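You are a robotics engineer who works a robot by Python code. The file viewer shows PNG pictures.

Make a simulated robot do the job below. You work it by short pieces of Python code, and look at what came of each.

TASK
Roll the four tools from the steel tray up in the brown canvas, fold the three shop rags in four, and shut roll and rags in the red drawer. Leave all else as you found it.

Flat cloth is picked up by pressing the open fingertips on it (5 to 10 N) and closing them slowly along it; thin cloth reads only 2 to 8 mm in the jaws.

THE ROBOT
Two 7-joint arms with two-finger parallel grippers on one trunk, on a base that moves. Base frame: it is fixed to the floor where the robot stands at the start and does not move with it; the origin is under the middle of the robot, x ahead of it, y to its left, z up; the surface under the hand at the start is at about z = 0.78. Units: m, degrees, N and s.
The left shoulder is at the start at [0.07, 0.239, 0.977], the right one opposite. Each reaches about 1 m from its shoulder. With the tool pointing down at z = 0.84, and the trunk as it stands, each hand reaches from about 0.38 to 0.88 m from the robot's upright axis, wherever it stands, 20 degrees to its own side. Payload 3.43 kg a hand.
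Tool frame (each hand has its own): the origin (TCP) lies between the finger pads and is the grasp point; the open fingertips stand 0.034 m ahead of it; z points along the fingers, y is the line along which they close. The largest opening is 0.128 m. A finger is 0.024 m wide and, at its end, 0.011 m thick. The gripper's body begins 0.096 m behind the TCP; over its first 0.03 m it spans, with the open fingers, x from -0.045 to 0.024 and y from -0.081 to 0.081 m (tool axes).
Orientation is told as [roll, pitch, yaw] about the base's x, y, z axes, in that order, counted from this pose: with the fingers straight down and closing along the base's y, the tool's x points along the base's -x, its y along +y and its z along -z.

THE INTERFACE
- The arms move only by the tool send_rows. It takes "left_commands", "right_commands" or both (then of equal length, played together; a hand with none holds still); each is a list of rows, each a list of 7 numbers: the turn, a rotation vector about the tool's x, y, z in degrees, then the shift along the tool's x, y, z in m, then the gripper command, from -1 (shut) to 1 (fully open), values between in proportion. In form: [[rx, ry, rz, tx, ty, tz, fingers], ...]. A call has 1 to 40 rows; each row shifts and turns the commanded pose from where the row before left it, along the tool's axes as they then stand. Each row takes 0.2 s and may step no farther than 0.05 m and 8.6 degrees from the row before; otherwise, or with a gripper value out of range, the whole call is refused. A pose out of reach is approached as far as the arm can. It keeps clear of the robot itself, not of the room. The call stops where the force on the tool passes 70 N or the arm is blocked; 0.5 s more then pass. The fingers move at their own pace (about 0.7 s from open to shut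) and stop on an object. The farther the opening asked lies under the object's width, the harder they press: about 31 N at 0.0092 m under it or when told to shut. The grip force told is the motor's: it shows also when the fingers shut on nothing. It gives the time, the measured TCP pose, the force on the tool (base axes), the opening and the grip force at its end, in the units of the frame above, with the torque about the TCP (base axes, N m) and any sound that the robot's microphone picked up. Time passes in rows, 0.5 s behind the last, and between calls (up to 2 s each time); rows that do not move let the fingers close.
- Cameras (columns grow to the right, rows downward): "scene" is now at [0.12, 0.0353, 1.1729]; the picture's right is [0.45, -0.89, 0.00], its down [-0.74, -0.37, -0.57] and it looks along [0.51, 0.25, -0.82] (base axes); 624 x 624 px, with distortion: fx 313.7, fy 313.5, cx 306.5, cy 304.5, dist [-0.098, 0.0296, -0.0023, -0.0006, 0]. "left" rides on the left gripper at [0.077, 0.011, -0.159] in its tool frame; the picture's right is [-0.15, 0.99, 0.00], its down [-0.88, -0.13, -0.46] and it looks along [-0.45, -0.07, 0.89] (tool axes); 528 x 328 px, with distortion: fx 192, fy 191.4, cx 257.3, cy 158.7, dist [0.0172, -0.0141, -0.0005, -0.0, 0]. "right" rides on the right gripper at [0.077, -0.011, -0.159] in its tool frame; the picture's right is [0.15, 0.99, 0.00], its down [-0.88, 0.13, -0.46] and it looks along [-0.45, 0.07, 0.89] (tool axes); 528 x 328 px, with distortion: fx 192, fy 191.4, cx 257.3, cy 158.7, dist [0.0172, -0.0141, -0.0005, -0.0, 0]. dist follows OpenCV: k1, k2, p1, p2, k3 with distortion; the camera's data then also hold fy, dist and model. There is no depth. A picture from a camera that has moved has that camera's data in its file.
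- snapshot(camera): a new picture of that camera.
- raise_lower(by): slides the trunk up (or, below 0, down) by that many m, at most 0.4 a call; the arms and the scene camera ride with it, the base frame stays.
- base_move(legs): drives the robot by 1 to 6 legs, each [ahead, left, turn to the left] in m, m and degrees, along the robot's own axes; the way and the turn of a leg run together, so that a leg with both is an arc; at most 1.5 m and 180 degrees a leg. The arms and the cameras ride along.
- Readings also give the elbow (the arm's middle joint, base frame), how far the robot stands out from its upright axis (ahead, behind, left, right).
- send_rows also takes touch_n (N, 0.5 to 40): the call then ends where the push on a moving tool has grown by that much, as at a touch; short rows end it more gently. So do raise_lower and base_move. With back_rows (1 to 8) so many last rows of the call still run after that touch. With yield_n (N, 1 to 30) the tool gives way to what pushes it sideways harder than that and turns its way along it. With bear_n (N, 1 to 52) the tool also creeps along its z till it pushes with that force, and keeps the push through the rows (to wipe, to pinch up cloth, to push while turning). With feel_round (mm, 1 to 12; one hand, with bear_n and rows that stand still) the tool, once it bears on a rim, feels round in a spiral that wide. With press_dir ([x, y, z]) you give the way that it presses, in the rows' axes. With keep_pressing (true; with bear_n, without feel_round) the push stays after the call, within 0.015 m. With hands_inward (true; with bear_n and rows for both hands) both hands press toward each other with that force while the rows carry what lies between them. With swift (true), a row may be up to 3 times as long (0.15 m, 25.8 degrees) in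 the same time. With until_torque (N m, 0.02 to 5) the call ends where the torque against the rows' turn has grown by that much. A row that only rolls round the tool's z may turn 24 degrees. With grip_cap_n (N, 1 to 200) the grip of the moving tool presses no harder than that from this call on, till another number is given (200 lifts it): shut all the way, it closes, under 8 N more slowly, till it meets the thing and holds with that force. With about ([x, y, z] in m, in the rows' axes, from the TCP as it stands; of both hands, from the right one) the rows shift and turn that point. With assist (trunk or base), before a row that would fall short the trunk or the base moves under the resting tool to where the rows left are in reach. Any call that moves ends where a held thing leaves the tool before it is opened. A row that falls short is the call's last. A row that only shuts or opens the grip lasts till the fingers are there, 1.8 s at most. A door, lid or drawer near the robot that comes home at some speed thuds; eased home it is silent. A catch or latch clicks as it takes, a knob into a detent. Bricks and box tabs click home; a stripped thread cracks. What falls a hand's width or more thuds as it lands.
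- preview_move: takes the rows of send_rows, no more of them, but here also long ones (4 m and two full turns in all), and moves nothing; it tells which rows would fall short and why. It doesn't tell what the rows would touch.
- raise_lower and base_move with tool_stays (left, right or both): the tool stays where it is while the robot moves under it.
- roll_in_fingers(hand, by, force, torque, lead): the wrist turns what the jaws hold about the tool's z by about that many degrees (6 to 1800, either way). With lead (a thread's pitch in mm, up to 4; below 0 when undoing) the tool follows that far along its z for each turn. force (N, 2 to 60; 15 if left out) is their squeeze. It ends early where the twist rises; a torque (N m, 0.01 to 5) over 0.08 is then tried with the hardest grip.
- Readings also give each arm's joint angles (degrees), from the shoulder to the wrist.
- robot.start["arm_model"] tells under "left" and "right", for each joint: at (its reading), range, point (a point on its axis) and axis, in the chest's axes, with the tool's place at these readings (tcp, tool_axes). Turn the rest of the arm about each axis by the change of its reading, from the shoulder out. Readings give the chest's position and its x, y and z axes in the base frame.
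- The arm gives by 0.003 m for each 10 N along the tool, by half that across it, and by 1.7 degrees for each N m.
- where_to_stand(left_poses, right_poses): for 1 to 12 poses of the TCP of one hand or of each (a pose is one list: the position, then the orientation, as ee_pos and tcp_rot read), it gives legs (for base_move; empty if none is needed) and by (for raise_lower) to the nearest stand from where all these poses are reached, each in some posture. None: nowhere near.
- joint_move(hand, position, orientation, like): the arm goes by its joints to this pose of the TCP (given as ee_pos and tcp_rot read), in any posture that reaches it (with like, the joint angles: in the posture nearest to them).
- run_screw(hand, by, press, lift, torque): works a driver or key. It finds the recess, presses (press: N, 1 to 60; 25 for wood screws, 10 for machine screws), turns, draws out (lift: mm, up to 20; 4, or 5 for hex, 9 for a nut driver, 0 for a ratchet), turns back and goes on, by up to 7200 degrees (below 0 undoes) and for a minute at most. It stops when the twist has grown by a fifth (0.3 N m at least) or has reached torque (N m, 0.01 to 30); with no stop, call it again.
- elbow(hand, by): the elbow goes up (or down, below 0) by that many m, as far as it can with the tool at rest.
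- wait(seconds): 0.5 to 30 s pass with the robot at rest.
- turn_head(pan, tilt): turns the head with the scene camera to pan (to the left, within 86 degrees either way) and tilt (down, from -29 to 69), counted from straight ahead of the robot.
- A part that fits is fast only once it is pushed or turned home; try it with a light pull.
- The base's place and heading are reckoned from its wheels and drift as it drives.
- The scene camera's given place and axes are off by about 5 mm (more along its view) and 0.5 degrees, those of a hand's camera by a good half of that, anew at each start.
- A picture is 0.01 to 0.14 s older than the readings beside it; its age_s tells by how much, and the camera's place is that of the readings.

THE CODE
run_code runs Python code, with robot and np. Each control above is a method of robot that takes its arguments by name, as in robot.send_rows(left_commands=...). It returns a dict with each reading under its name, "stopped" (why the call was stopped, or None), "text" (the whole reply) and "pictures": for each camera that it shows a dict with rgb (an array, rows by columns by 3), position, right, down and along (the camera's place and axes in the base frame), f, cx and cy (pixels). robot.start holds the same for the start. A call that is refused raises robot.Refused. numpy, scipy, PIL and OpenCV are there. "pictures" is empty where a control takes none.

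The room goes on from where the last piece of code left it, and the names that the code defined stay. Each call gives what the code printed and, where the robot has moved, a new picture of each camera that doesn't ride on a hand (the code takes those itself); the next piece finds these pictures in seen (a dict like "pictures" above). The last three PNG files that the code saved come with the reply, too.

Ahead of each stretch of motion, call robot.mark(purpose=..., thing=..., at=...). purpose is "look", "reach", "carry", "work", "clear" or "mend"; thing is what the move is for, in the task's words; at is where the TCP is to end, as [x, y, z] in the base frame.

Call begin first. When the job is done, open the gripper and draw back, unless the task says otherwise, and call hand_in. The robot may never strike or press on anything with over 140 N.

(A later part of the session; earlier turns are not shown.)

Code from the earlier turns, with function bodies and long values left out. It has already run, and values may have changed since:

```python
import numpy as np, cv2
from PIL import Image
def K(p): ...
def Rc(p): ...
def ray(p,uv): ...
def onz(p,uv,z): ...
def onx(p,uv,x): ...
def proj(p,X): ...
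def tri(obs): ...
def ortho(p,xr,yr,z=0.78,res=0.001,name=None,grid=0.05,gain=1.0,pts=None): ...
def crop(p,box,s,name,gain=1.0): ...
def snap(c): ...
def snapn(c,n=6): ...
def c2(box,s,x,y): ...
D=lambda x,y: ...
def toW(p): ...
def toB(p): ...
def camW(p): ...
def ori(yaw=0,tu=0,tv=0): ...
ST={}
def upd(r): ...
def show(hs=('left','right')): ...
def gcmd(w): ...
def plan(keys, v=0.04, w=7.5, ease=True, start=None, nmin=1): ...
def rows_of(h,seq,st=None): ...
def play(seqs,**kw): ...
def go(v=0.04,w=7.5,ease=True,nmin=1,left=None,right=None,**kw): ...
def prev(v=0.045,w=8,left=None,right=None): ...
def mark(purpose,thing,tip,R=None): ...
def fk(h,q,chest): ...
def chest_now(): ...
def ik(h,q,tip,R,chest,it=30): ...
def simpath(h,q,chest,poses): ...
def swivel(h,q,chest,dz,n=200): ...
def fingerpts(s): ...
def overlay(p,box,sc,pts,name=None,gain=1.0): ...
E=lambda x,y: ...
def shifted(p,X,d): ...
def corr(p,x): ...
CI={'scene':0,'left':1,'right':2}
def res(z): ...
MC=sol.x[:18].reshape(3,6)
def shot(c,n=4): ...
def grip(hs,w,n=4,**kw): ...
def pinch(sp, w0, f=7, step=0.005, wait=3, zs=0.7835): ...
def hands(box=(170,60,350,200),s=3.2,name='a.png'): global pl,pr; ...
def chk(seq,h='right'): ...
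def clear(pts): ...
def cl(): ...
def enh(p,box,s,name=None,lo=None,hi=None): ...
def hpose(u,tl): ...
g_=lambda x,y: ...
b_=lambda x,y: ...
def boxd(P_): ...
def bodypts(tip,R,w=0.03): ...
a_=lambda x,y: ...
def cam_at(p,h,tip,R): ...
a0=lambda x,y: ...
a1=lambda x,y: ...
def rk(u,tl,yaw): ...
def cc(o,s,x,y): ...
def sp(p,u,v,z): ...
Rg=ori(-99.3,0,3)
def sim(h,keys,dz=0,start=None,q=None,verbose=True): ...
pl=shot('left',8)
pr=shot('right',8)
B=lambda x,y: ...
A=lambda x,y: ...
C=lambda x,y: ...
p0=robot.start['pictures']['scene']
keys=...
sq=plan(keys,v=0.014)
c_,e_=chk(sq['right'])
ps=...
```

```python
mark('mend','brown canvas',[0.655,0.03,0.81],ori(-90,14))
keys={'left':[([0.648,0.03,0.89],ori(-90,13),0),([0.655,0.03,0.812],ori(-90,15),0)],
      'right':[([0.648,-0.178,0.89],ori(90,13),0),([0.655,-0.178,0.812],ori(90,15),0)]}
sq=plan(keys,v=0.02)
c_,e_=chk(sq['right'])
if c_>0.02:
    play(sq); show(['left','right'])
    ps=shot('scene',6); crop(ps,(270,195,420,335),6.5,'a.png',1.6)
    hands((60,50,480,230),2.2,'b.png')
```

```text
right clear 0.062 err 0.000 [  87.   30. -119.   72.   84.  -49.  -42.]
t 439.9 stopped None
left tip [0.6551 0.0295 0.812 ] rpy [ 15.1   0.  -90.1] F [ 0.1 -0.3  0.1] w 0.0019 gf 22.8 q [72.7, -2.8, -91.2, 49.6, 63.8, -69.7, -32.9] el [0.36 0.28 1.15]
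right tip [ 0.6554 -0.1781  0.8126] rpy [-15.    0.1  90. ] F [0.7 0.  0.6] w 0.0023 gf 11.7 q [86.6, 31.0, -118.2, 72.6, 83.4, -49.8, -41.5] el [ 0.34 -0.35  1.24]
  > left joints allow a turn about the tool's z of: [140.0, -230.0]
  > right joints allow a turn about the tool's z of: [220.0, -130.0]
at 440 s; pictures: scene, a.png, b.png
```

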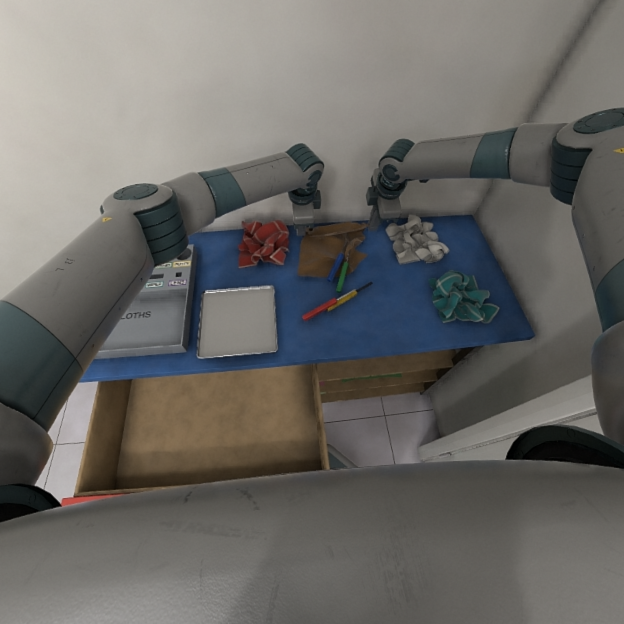

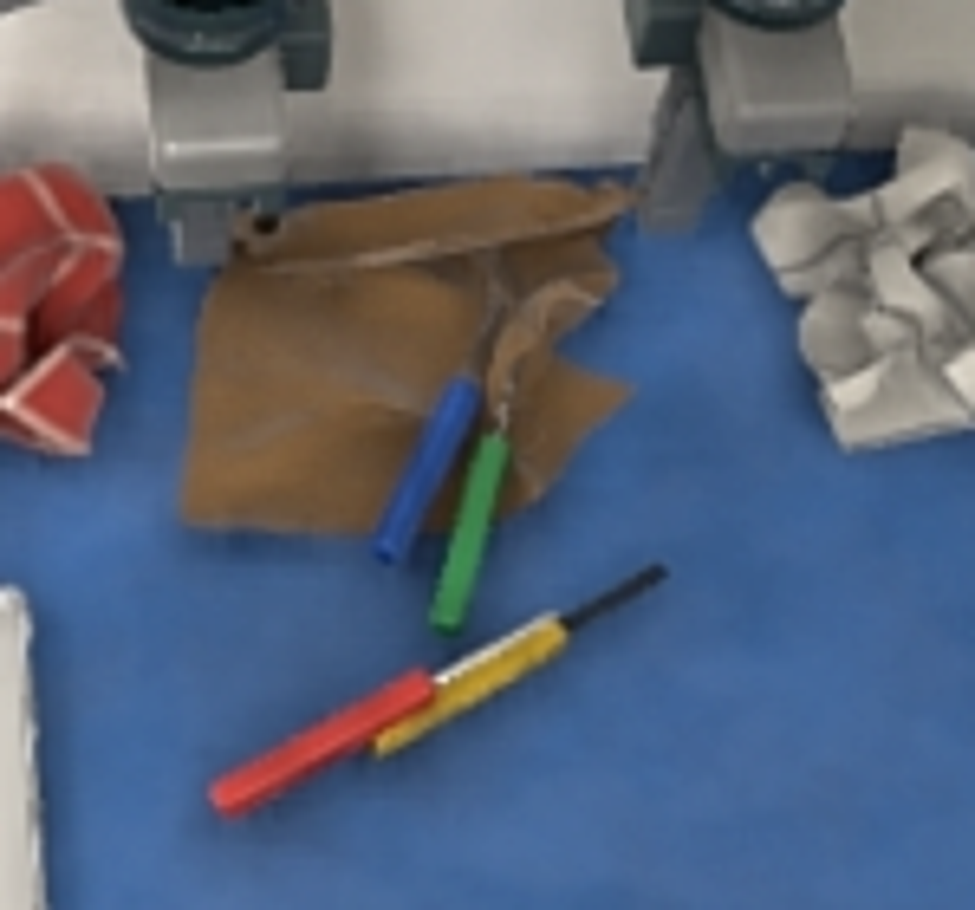

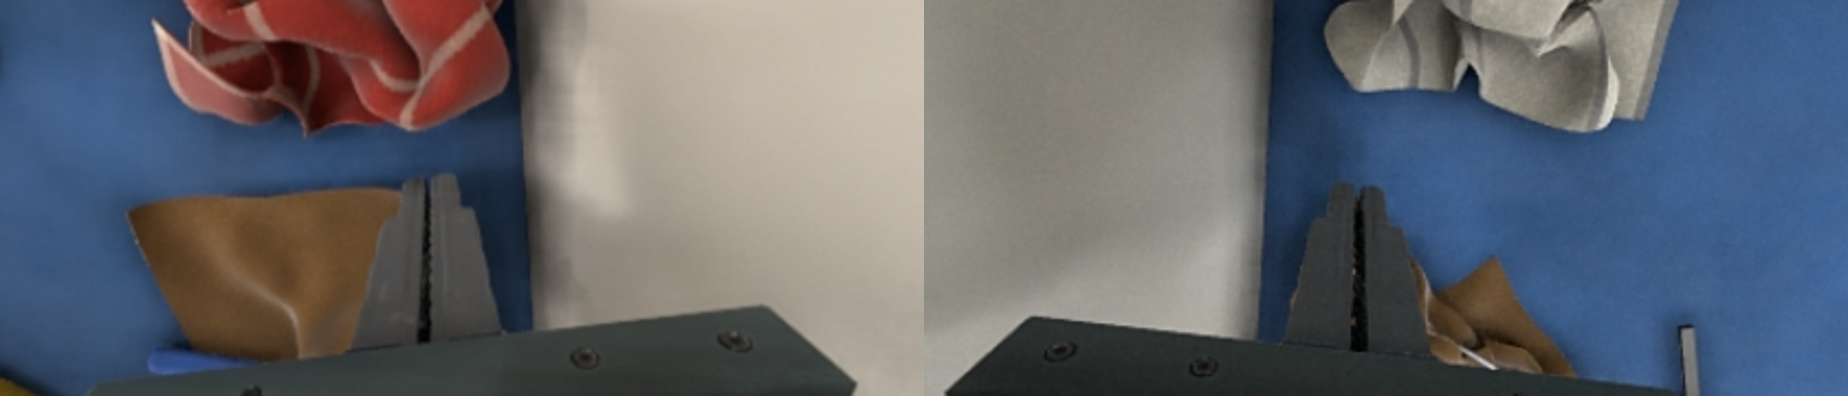

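```python
mark('mend','tools',[0.418,-0.012,0.784],ori(-65))
go(left=[(None,None,0.02)],right=[(None,None,0.02)],nmin=1)
keys={'left':[([0.645,0.032,0.85],ori(-90,14),0.025),([0.56,0.02,0.875],ori(-80,6),0.028),([0.425,-0.012,0.85],ori(-65),0.028)],
      'right':[([0.645,-0.181,0.85],ori(90,14),0.03),([0.62,-0.19,0.868],ori(90,8,-3),0.04),([0.60,-0.20,0.87],ori(90,4,0),0.046)]}
sq=plan(keys,v=0.035)
c_,e_=chk(sq['right'])
if c_>0.02:
    play(sq); show(['left','right'])
    ps=shot('scene',8); pl=shot('left',8)
    crop(ps,(295,235,385,325),11,'a.png',1.6)
    crop(pl,(190,60,400,210),5.5,'b.png',1.5)
```

```text
right clear 0.077 err 0.000 [  92.   35. -117.   77.   95.  -63.  -48.]
t 443.1 stopped None
left tip [ 0.424  -0.0121  0.8506] rpy [  0.1  -0.1 -65.3] F [-0.1 -0.1  0. ] w 0.0289 gf 0.1 q [69.5, 3.2, -87.3, 88.4, 69.2, -90.7, 19.0] el [0.35 0.32 1.13]
right tip [ 0.6006 -0.2007  0.87  ] rpy [-4.   0.3 90. ] F [0.9 0.6 0.3] w 0.0445 gf 0.1 q [92.7, 35.3, -117.6, 77.8, 94.8, -62.1, -48.0] el [ 0.32 -0.37  1.28]
  > left joints allow a turn about the tool's z of: [190.0, -170.0]
  > right joints allow a turn about the tool's z of: [230.0, -120.0]
at 443 s; pictures: scene, a.png, b.png
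```

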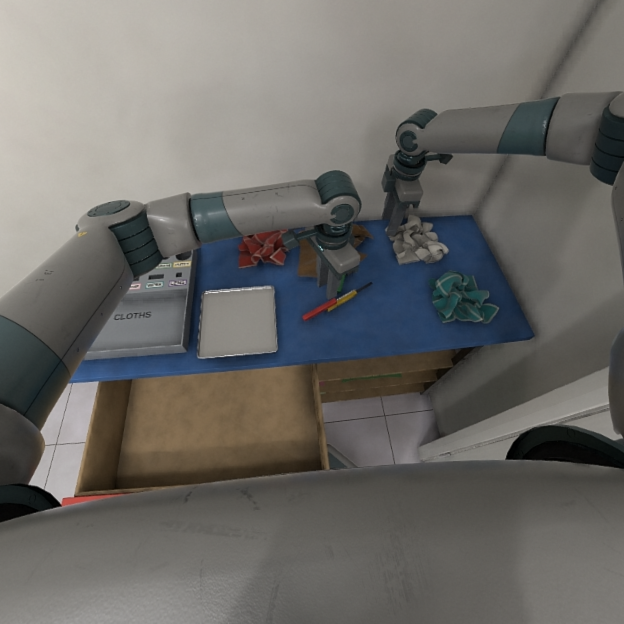

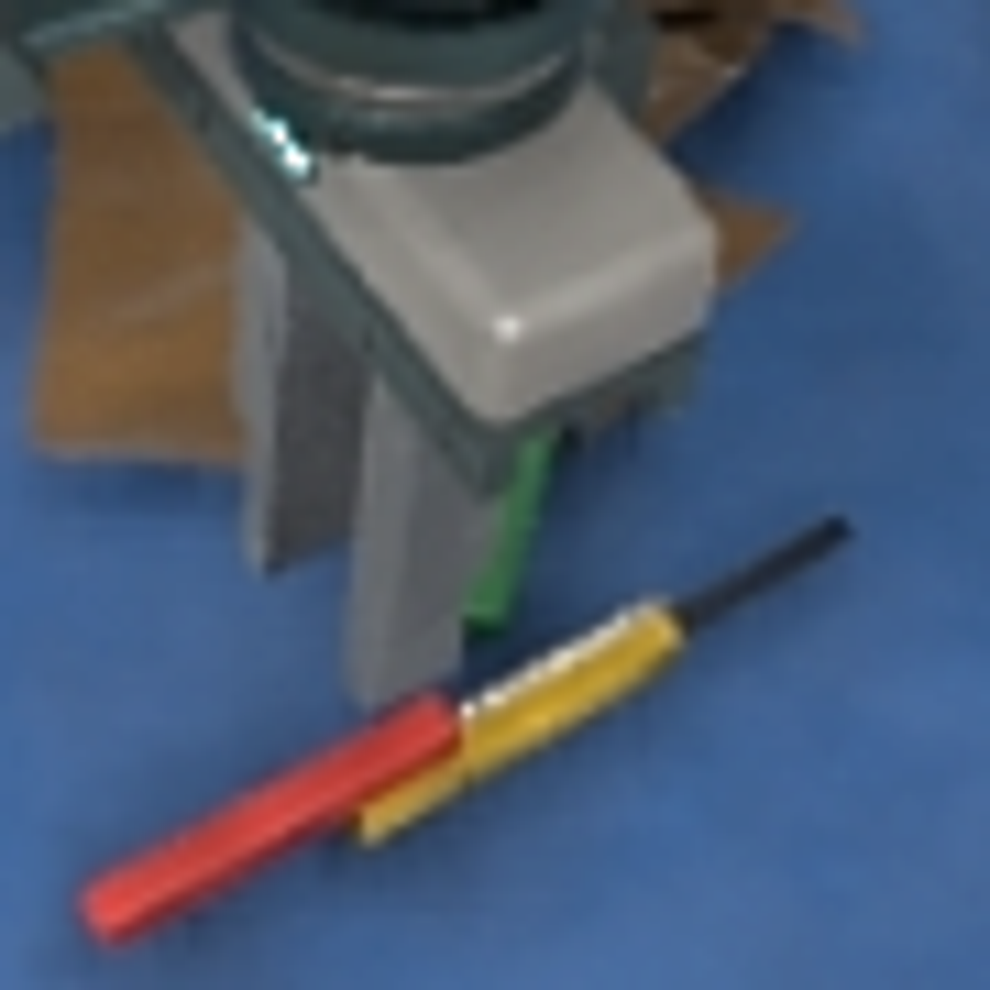

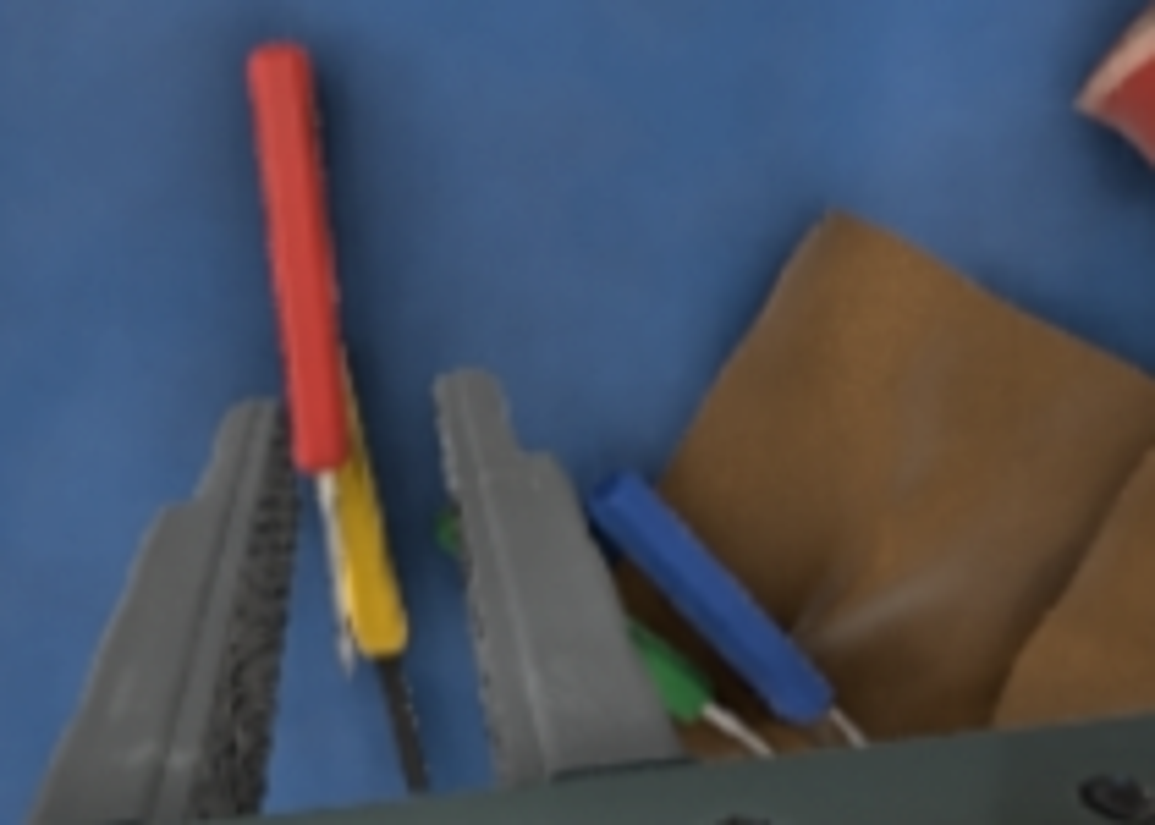

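```python
A=lambda x,y:(pl,c2((190,60),5.5,x,y)); B=lambda x,y:(ps,c2((295,235),11,x,y))
P={}
for nm,a,b in [('re',A(278,52),B(97,918)),('rn',A(325,470),B(460,715)),('rt',A(348,670),B(655,603)),('yn',A(385,655),B(680,622)),('yt',A(418,790),B(848,520))]:
    X,e=tri([a,b]); P[nm]=X; print(nm,X.round(4),e)
print('blue',onz(pl,A(612,490)[1],0.789),onz(pl,A(822,708)[1],0.793))
print('green',onz(ps,B(483,618)[1],0.787),onz(pl,A(703,708)[1],0.793))
print('yellow end',onz(ps,B(362,822)[1],0.787))
```

```text
re [0.3867 0.0457 0.7864] [array([-0.1,  0.3]), array([-0.2,  0. ])]
rn [ 0.421  -0.04    0.8043] [array([0.1, 0.6]), array([-0.3,  0.2])]
rt [ 0.4402 -0.0873  0.8152] [array([0.1, 0.3]), array([-0.1,  0.2])]
yn [ 0.4544 -0.1     0.784 ] [array([0.2, 0.4]), array([-0.2,  0.2])]
yt [ 0.4791 -0.1459  0.7841] [array([0.4, 0.8]), array([-0.3,  0.5])]
blue [ 0.4954 -0.0304  0.789 ] [ 0.5777 -0.0765  0.793 ]
green [ 0.4586 -0.0532  0.787 ] [ 0.545  -0.0859  0.793 ]
yellow end [ 0.4056 -0.0173  0.787 ]
at 443 s; pictures: none, as the robot has not moved
```

```python
class Halt(Exception): pass
def pick(c,R,w=0.026,via=[],up=0.022,cap=16,thing='tools'):
    c=np.array(c,float); mark('mend',thing,c,R)
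    go(left=via+[(c-R[:,2]*up,R,w)],v=0.04)
    r=go(left=[(c,R,w)],v=0.012,ease=False,touch_n=4)
    if r['stopped']: show(['left']); raise Halt('touch')
    go(left=[(None,None,0.0)],grip_cap_n=cap); show(['left'])
    if not 0.0105<ST['left']['w']<0.0145: raise Halt('width')
def place(c,R,via,w=0.021,thing='tools'):
    c=np.array(c,float); mark('mend',thing,c,R)
    r=go(left=via+[(c+[0,0,0.016],R,0),(c,R,0)],v=0.035); show(['left'])
    if r['stopped']: raise Halt('stopped')
    go(left=[(None,None,w)])
R9=ori(-90)
pick([0.4097,-0.0105,0.797],ori(-68.2,4,-10),w=0.026)
place([0.385,0.2205,0.788],R9,[([0.405,0.0,0.835],ori(-70,3,-7),0),([0.387,0.19,0.838],ori(-88),0)])
pick([0.442,-0.077,0.7835],ori(-61.8),w=0.028,via=[([0.386,0.215,0.825],R9,0.024),([0.43,-0.04,0.835],ori(-65),0.028)])
place([0.414,0.214,0.7878],R9,[([0.44,-0.07,0.825],ori(-64),0),([0.416,0.185,0.835],ori(-88),0)])
Rg=ori(-21)
mark('mend','tools',[0.505,-0.071,0.785],Rg)
go(left=[([0.415,0.21,0.825],R9,0.024),([0.48,-0.02,0.845],ori(-35),0.024),([0.505,-0.071,0.826],Rg,0.024)],v=0.04); show(['left'])
ps=shot('scene',6); pl=shot('left',8)
crop(ps,(190,230,385,365),5.5,'a.png',1.5)
crop(pl,(190,60,360,210),6,'b.png',1.5)
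```

```text
t 446.6 stopped None
left tip [ 0.4104 -0.0106  0.7966] rpy [  0.  -10.7 -68.1] F [-0.4 -0.6  0.2] w 0.0122 gf 15.7 q [63.5, 9.7, -89.3, 95.8, 60.0, -78.6, 18.1] el [0.33 0.37 1.09]
  > left joints allow a turn about the tool's z of: [200.0, -190.0]
t 449.1 stopped None
left tip [0.3851 0.2211 0.7887] rpy [  0.2   0.2 -89.9] F [ 0.4 -0.2 -0.1] w 0.0122 gf 16.0 q [67.0, 33.7, -95.2, 111.3, 64.9, -80.9, -9.7] el [0.29 0.54 1.13]
  > left joints allow a turn about the tool's z of: [170.0, -210.0]
t 453.9 stopped stopped in row 2 (left hand): the force on the tool changed by as much as was asked; the commanded pose now lies on the row's line, as far along as the tool got
left tip [ 0.4422 -0.0769  0.7941] rpy [  0.   -0.1 -61.8] F [-0.5 -0.9  0.9] w 0.0281 gf 0.0 q [66.6, -7.0, -90.1, 70.3, 66.9, -84.7, 16.2] el [0.34 0.25 1.11]
  > left joints allow a turn about the tool's z of: [190.0, -170.0]
  > stopped in row 2 (left hand): the force on the tool changed by as much as was asked; the commanded pose now lies on the row's line, as far along as the tool got
Traceback (most recent call last):
  File "code145", line 17, in <module>
    pick([0.442,-0.077,0.7835],ori(-61.8),w=0.028,via=[([0.386,0.215,0.825],R9,0.024),([0.43,-0.04,0.835],ori(-65),0.028)])
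    ~~~~^^^^^^^^^^^^^^^^^^^^^^^^^^^^^^^^^^^^^^^^^^^^^^^^^^^^^^^^^^^^^^^^^^^^^^^^^^^^^^^^^^^^^^^^^^^^^^^^^^^^^^^^^^^^^^^^^^^
  File "code145", line 6, in pick
    if r['stopped']: show(['left']); raise Halt('touch')
                                     ^^^^^^^^^^^^^^^^^^^
Halt: touch
at 454 s; pictures: scene
```

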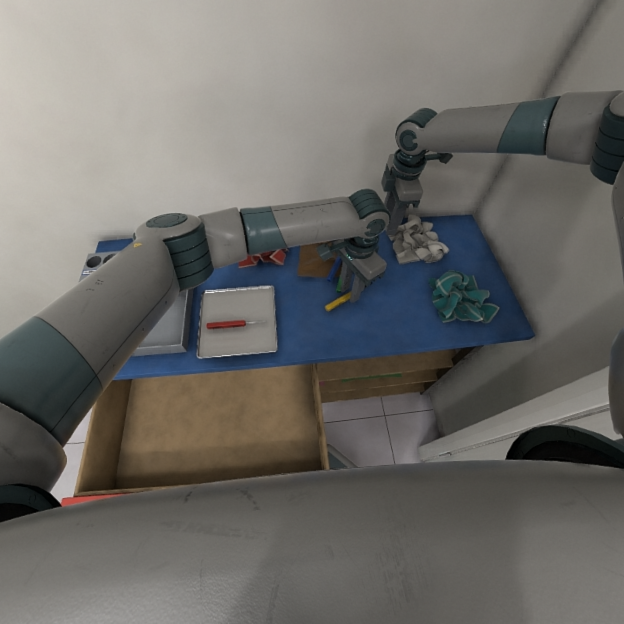

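```python
pl=shot('left',6); crop(pl,(200,60,360,210),6,'b.png',1.5)
ortho(pl,(0.39,0.60),(-0.16,0.02),z=0.79,res=0.00025,grid=0.01,gain=1.4,name='a.png')
```

```text
at 454 s; pictures: b.png, a.png
```

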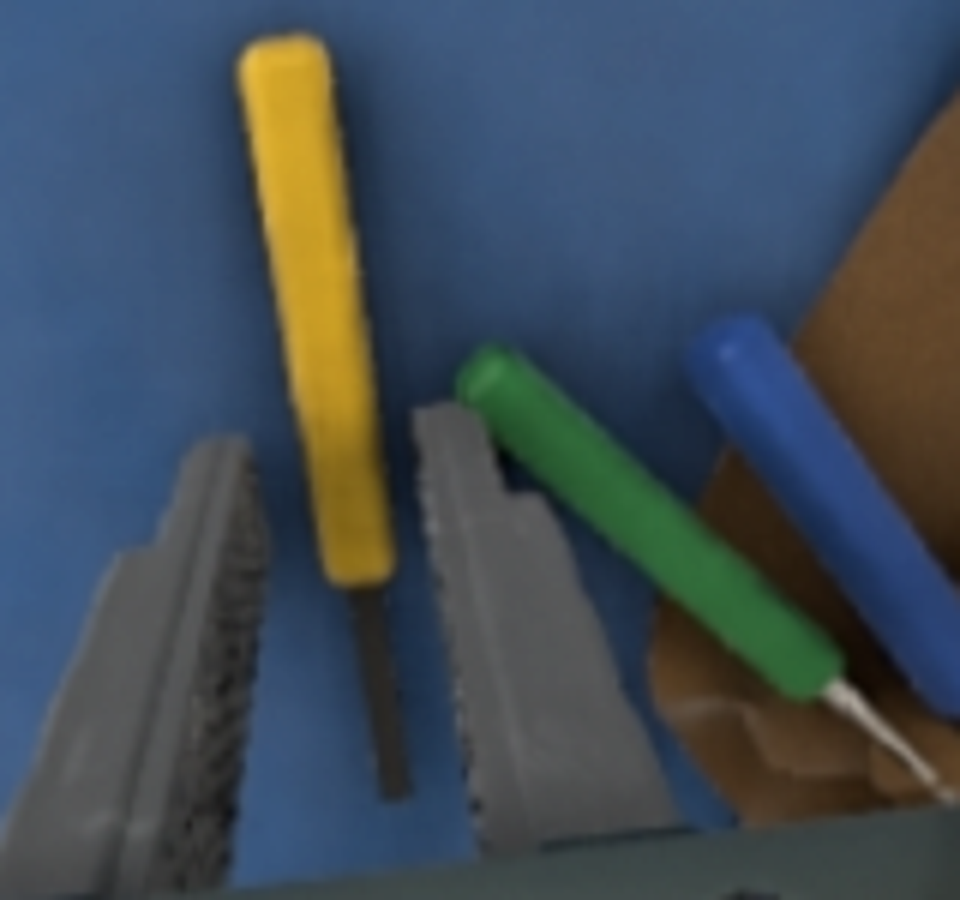

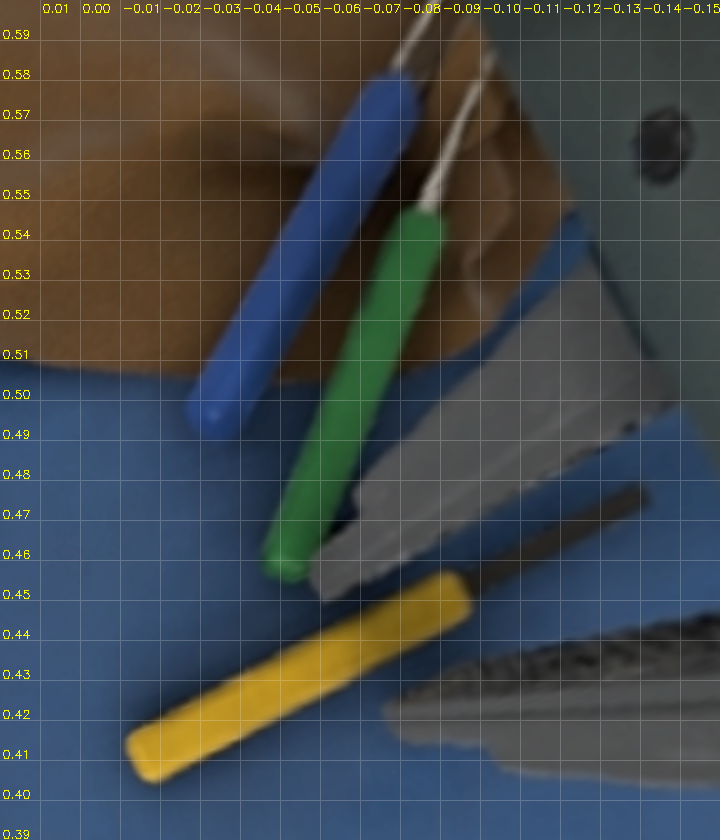

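```python
Ry=ori(-63)
go(left=[([0.4413,-0.0785,0.7955],Ry,0.02)],nmin=2)
r=go(left=[([0.4413,-0.0785,0.7835],Ry,0.02)],v=0.012,ease=False,touch_n=4); show(['left'])
if r['stopped']: raise Halt()
go(left=[(None,None,0.0)]); show(['left'])
place([0.414,0.210,0.7878],R9,[([0.44,-0.07,0.825],ori(-64),0),([0.416,0.185,0.835],ori(-88),0)])
Rg=ori(-21.4)
mark('mend','tools',[0.507,-0.071,0.787],Rg)
go(left=[([0.415,0.206,0.825],R9,0.022),([0.48,-0.02,0.845],ori(-35),0.022),([0.507,-0.071,0.822],Rg,0.022)],v=0.04); show(['left'])
ps=shot('scene',6); pl=shot('left',8)
crop(ps,(190,230,385,365),5.5,'a.png',1.5)
crop(pl,(190,60,360,210),6,'b.png',1.5)
```

```text
t 455.6 stopped None
left tip [ 0.4414 -0.0789  0.7838] rpy [ -0.1   0.1 -63.3] F [-0.  -0.6  0.3] w 0.0201 gf 0.0 q [65.9, -7.5, -90.6, 68.8, 66.6, -83.9, 14.1] el [0.34 0.24 1.1 ]
  > left joints allow a turn about the tool's z of: [190.0, -170.0]
t 456.1 stopped None
left tip [ 0.4416 -0.0788  0.7836] rpy [ -0.2   0.1 -63.3] F [-0.2 -0.   0.5] w 0.0133 gf 11.7 q [65.9, -7.6, -90.6, 68.7, 66.6, -83.9, 14.0] el [0.34 0.24 1.1 ]
  > left joints allow a turn about the tool's z of: [190.0, -170.0]
t 459.7 stopped None
left tip [0.4133 0.2096 0.7884] rpy [  0.3   0.1 -89.9] F [ 0.4 -0.5  0.1] w 0.0133 gf 14.5 q [67.0, 31.2, -93.5, 105.8, 66.1, -80.9, -13.1] el [0.3  0.52 1.13]
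  > left joints allow a turn about the tool's z of: [160.0, -210.0]
t 463.8 stopped None
left tip [ 0.5072 -0.0711  0.8226] rpy [ -0.2   0.  -21.5] F [-0.1 -0.   0.2] w 0.0213 gf 0.0 q [68.4, -9.6, -83.5, 57.8, 66.6, -86.7, 45.0] el [0.34 0.23 1.13]
  > left joints allow a turn about the tool's z of: [220.0, -140.0]
at 464 s; pictures: scene, a.png, b.png
```

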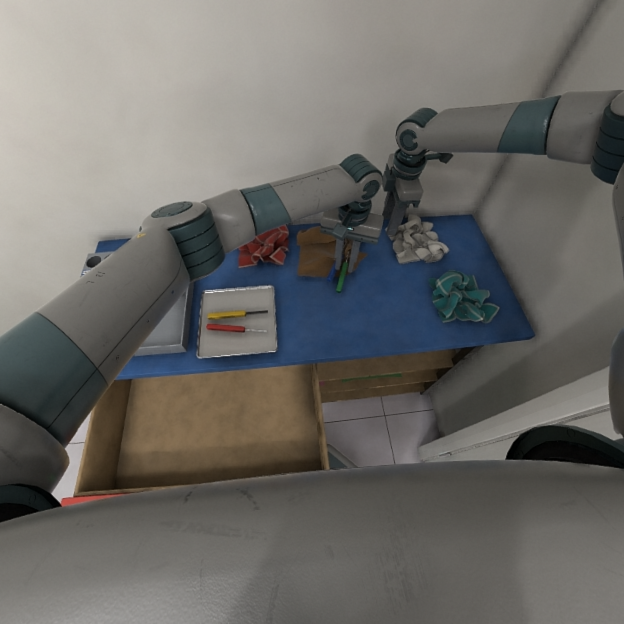

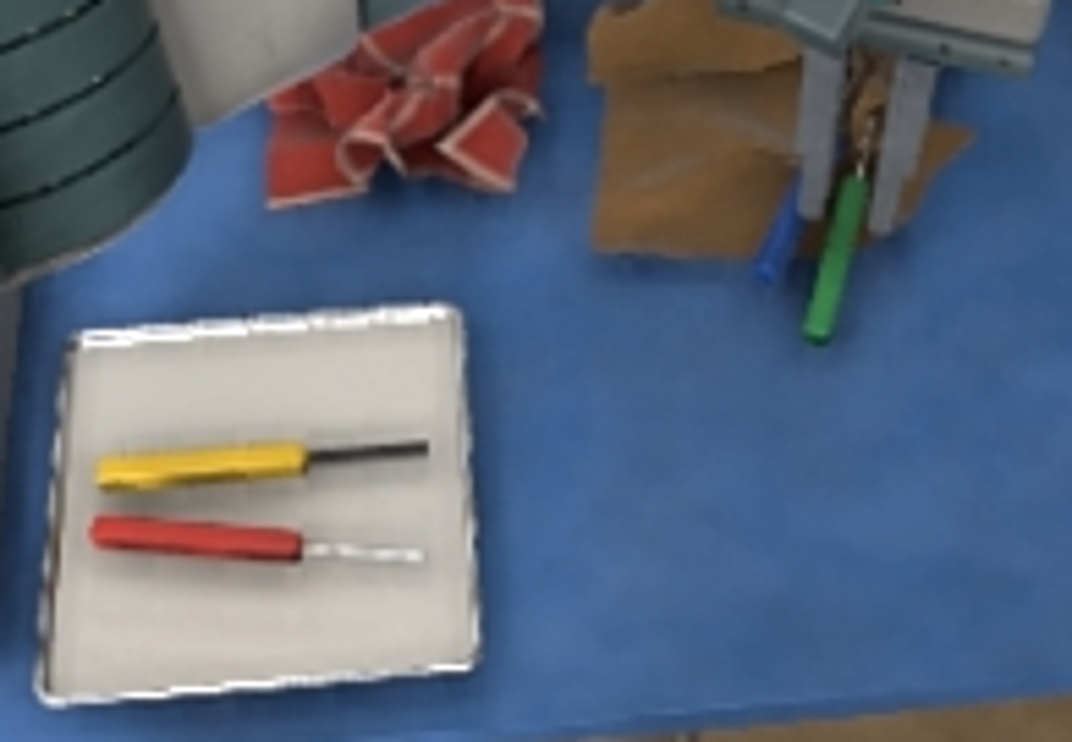

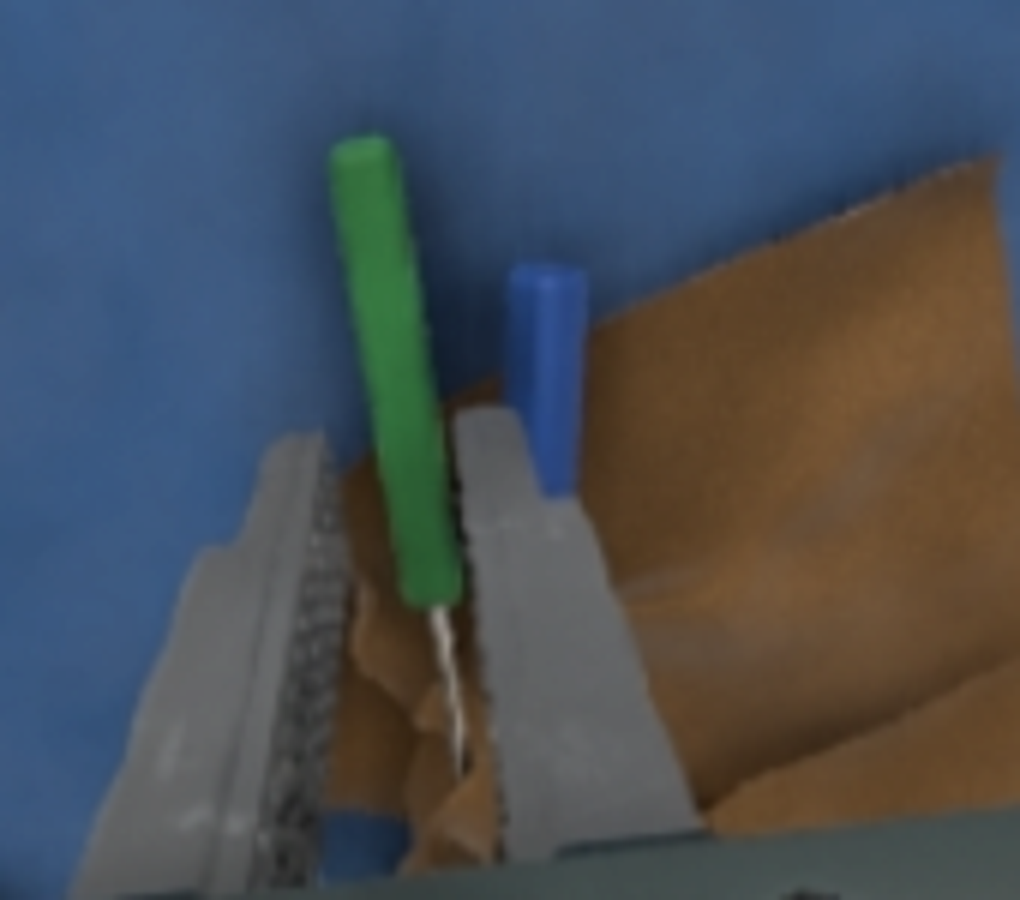

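```python
B=lambda x,y:c2((190,230),5.5,x,y)
re_,rn_,ye_,yn_=[onz(ps,B(*a),0.7905) for a in [(93,531),(300,547),(98,473),(306,460)]]
print(re_,rn_,ye_,yn_)
def on_tool(e,n,d):
    a=(n-e)/np.linalg.norm(n-e); return e+a*d, -90+np.degrees(np.arctan2(a[0],-a[1]))
r=go(left=[([0.507,-0.0715,0.788],Rg,0.022)],v=0.012,ease=False,touch_n=4); show(['left'])
if r['stopped']: raise Halt()
go(left=[(None,None,0.0)]); show(['left'])
go(left=[([0.492,-0.066,0.797],Rg,0),([0.468,-0.056,0.812],Rg,0)],v=0.02); show(['left'])
ps2=shot('scene',6); pl=shot('left',6)
crop(ps2,(280,225,385,325),8,'a.png',1.5)
crop(pl,(190,40,360,210),5,'b.png',1.5)
```

```text
[0.3824 0.2822 0.7905] [0.3663 0.1903 0.7905] [0.4119 0.2819 0.7905] [0.4101 0.1877 0.7905]
t 465.8 stopped None
left tip [ 0.5073 -0.0709  0.7878] rpy [ -0.2   0.  -21.5] F [ 0.2 -0.2  0.4] w 0.0213 gf 0.1 q [65.8, -10.6, -84.3, 54.0, 64.8, -83.8, 42.9] el [0.33 0.22 1.11]
  > left joints allow a turn about the tool's z of: [210.0, -140.0]
t 466.7 stopped None
left tip [ 0.5069 -0.0709  0.7879] rpy [  0.2   0.  -21.5] F [-0.1 -0.3  0.1] w 0.0122 gf 16.4 q [65.9, -10.7, -84.5, 54.1, 64.5, -84.0, 43.2] el [0.33 0.22 1.11]
  > left joints allow a turn about the tool's z of: [210.0, -140.0]
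t 467.9 stopped None
left tip [ 0.4678 -0.0563  0.8123] rpy [  0.2  -0.1 -21.4] F [ 0.1 -0.4 -0.3] w 0.0122 gf 16.1 q [66.3, -5.1, -85.2, 69.9, 65.0, -88.1, 52.6] el [0.34 0.26 1.11]
  > left joints allow a turn about the tool's z of: [220.0, -140.0]
at 468 s; pictures: scene, a.png, b.png
```

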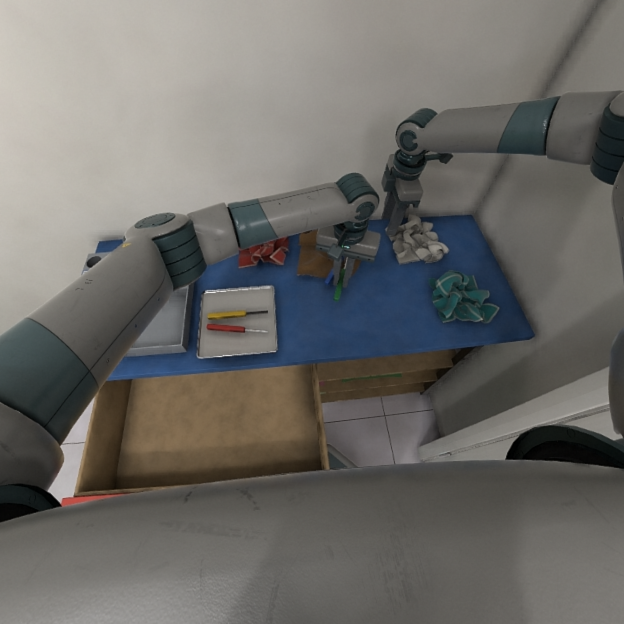

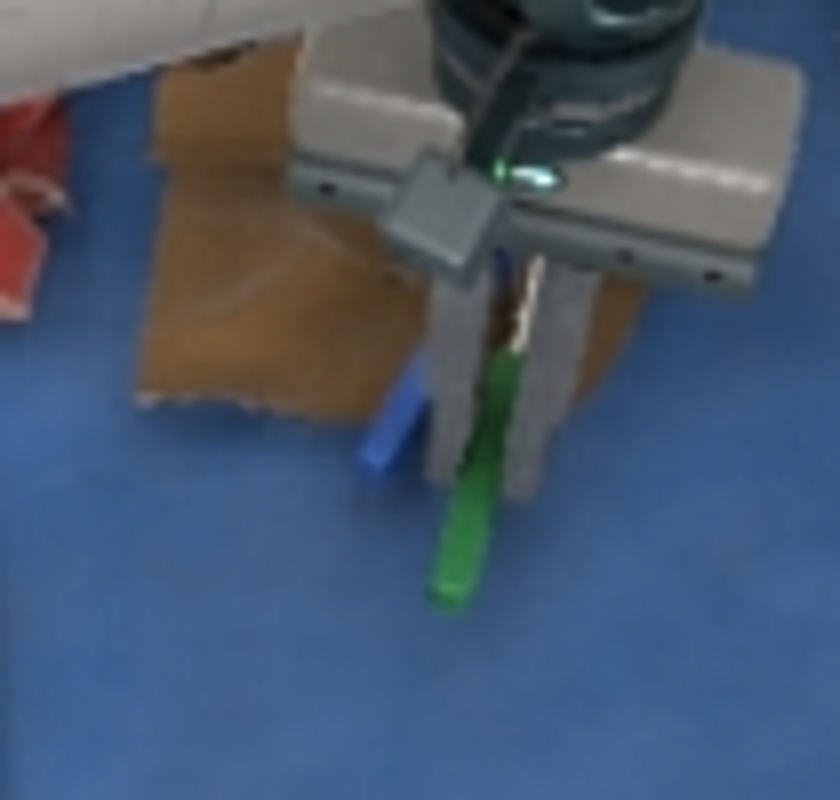

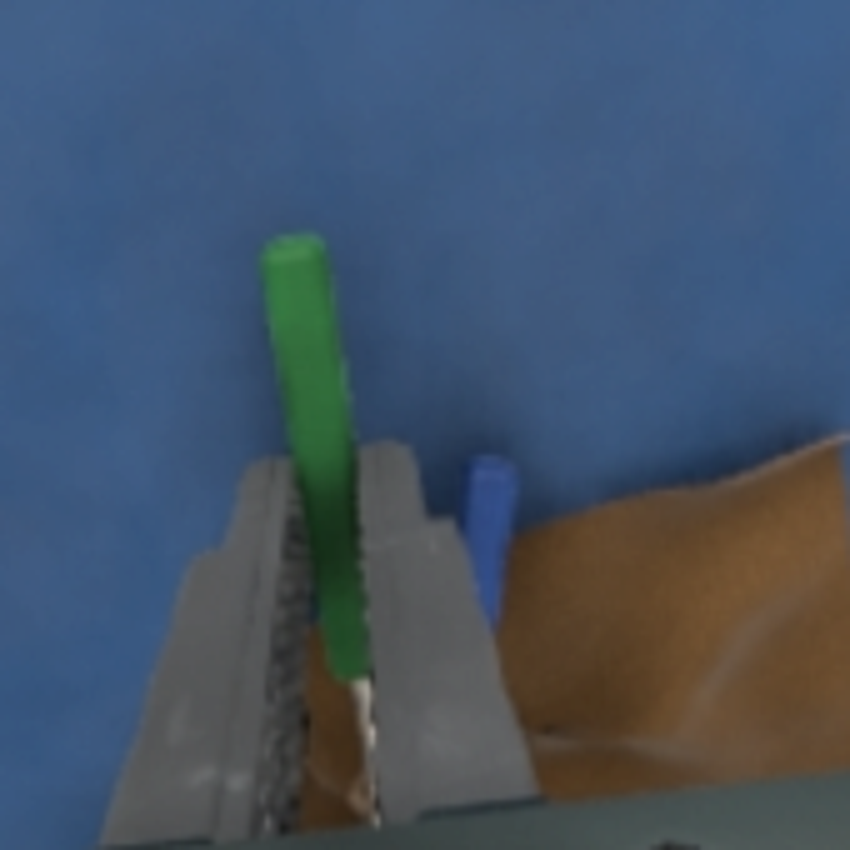

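```python
go(left=[([0.44,0.02,0.84],ori(-40),0),([0.4145,0.20,0.84],ori(-87,0,2),0),([0.4135,0.227,0.815],ori(-90.5,0,2),0)],v=0.035); show(['left'])
ps=shot('scene',6); pl=shot('left',6)
crop(ps,(190,230,385,365),5.5,'a.png',1.5)
crop(pl,(200,50,330,200),6,'b.png',1.1)
```

```text
t 471.5 stopped None
left tip [0.4127 0.2269 0.8134] rpy [ -0.3   1.9 -90.3] F [-0.2 -0.1 -0.1] w 0.0122 gf 15.7 q [70.2, 32.8, -93.9, 108.0, 69.0, -83.3, -13.2] el [0.3  0.53 1.15]
  > left joints allow a turn about the tool's z of: [160.0, -200.0]
at 471 s; pictures: scene, a.png, b.png
```

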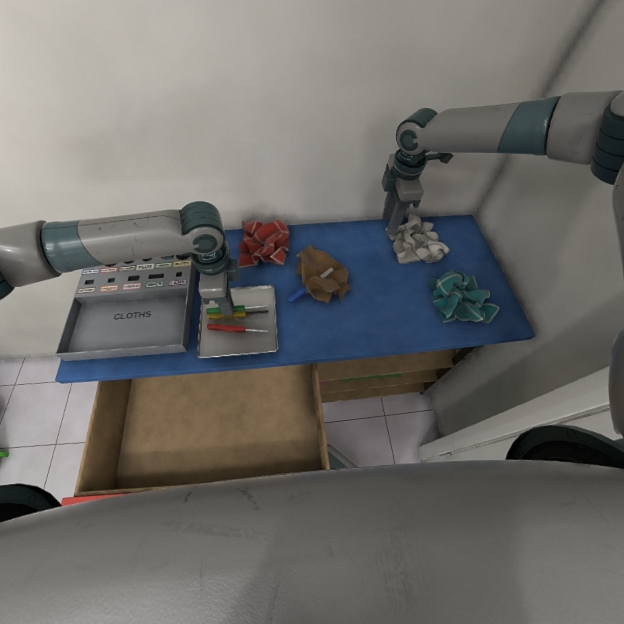

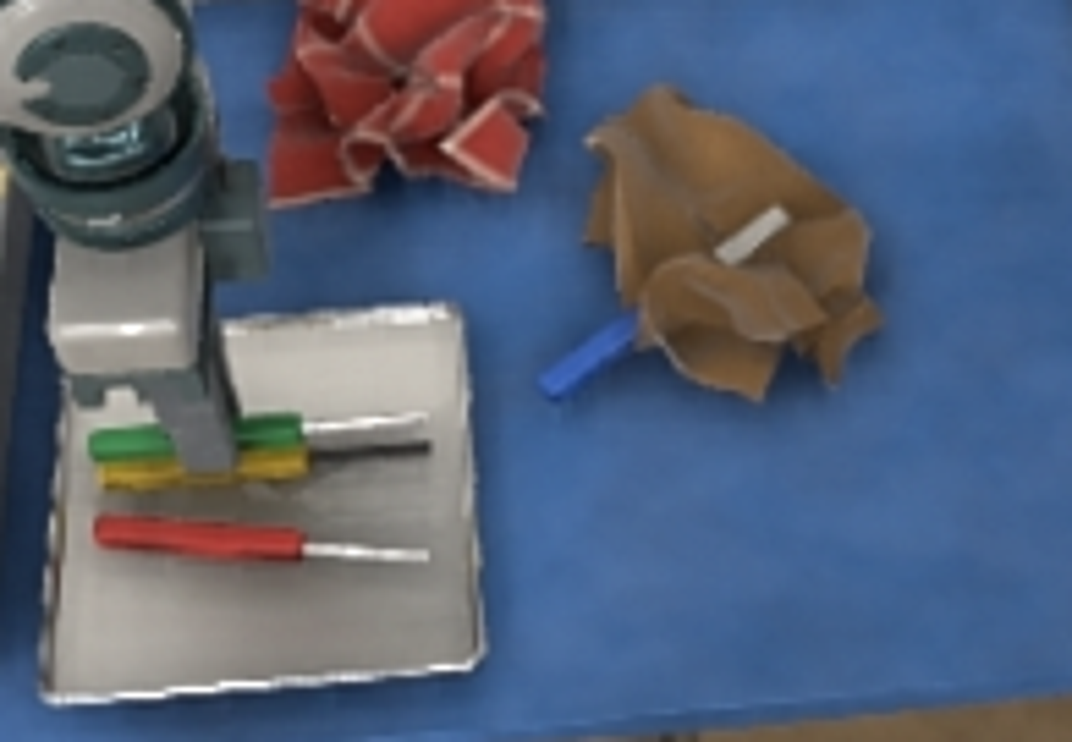

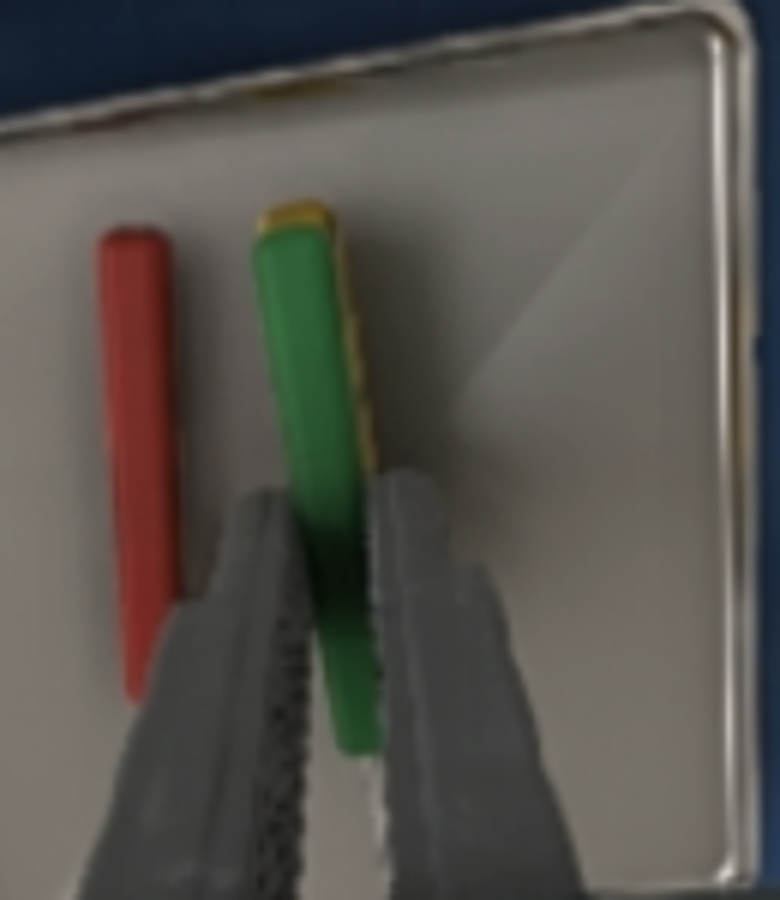

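```python
Rq=ori(-90.5,0,2)
go(left=[([0.4142,0.227,0.8035],Rq,0)],v=0.008); show(['left'])
go(left=[(None,None,0.022)])
B=lambda x,y:c2((190,230),5.5,x,y)
be=onz(ps,B(548,388),0.787); bm=onz(ps,B(632,327),0.79); bt=onz(ps,B(783,213),0.80); print(be,bm,bt)
a=(bm-be)/np.linalg.norm(bm-be); yb=-90+np.degrees(np.arctan2(a[0],-a[1])); print(yb)
cb=be+a*0.025
mark('mend','tools',[cb[0],cb[1],0.785],ori(yb))
go(left=[([0.414,0.224,0.832],Rq,0.024),([0.445,0.11,0.85],ori(yb-10),0.028),([cb[0],cb[1],0.84],ori(yb),0.028)],v=0.04); show(['left'])
ps=shot('scene',8); pl=shot('left',8); pr=shot('right',8)
crop(ps,(280,238,360,318),12,'a.png',1.6)
crop(pl,(200,90,350,210),7,'b.png',1.5)
```

```text
t 472.5 stopped None
left tip [0.4146 0.2262 0.8033] rpy [  0.1   1.8 -90.7] F [ 0.  -0.3  0. ] w 0.0122 gf 15.4 q [69.4, 32.5, -94.4, 107.2, 67.8, -82.4, -13.8] el [0.3  0.53 1.14]
  > left joints allow a turn about the tool's z of: [160.0, -210.0]
[0.4404 0.0775 0.787 ] [0.4688 0.0357 0.79  ] [ 0.5219 -0.0429  0.8   ]
-55.82416029870641
t 475.3 stopped None
left tip [0.4543 0.0561 0.8404] rpy [  0.1   0.3 -55.6] F [-0.   0.1 -0.1] w 0.0262 gf 0.0 q [70.2, 10.9, -87.7, 90.0, 70.3, -88.6, 23.0] el [0.35 0.38 1.13]
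  > left joints allow a turn about the tool's z of: [190.0, -170.0]
at 475 s; pictures: scene, a.png, b.png
```

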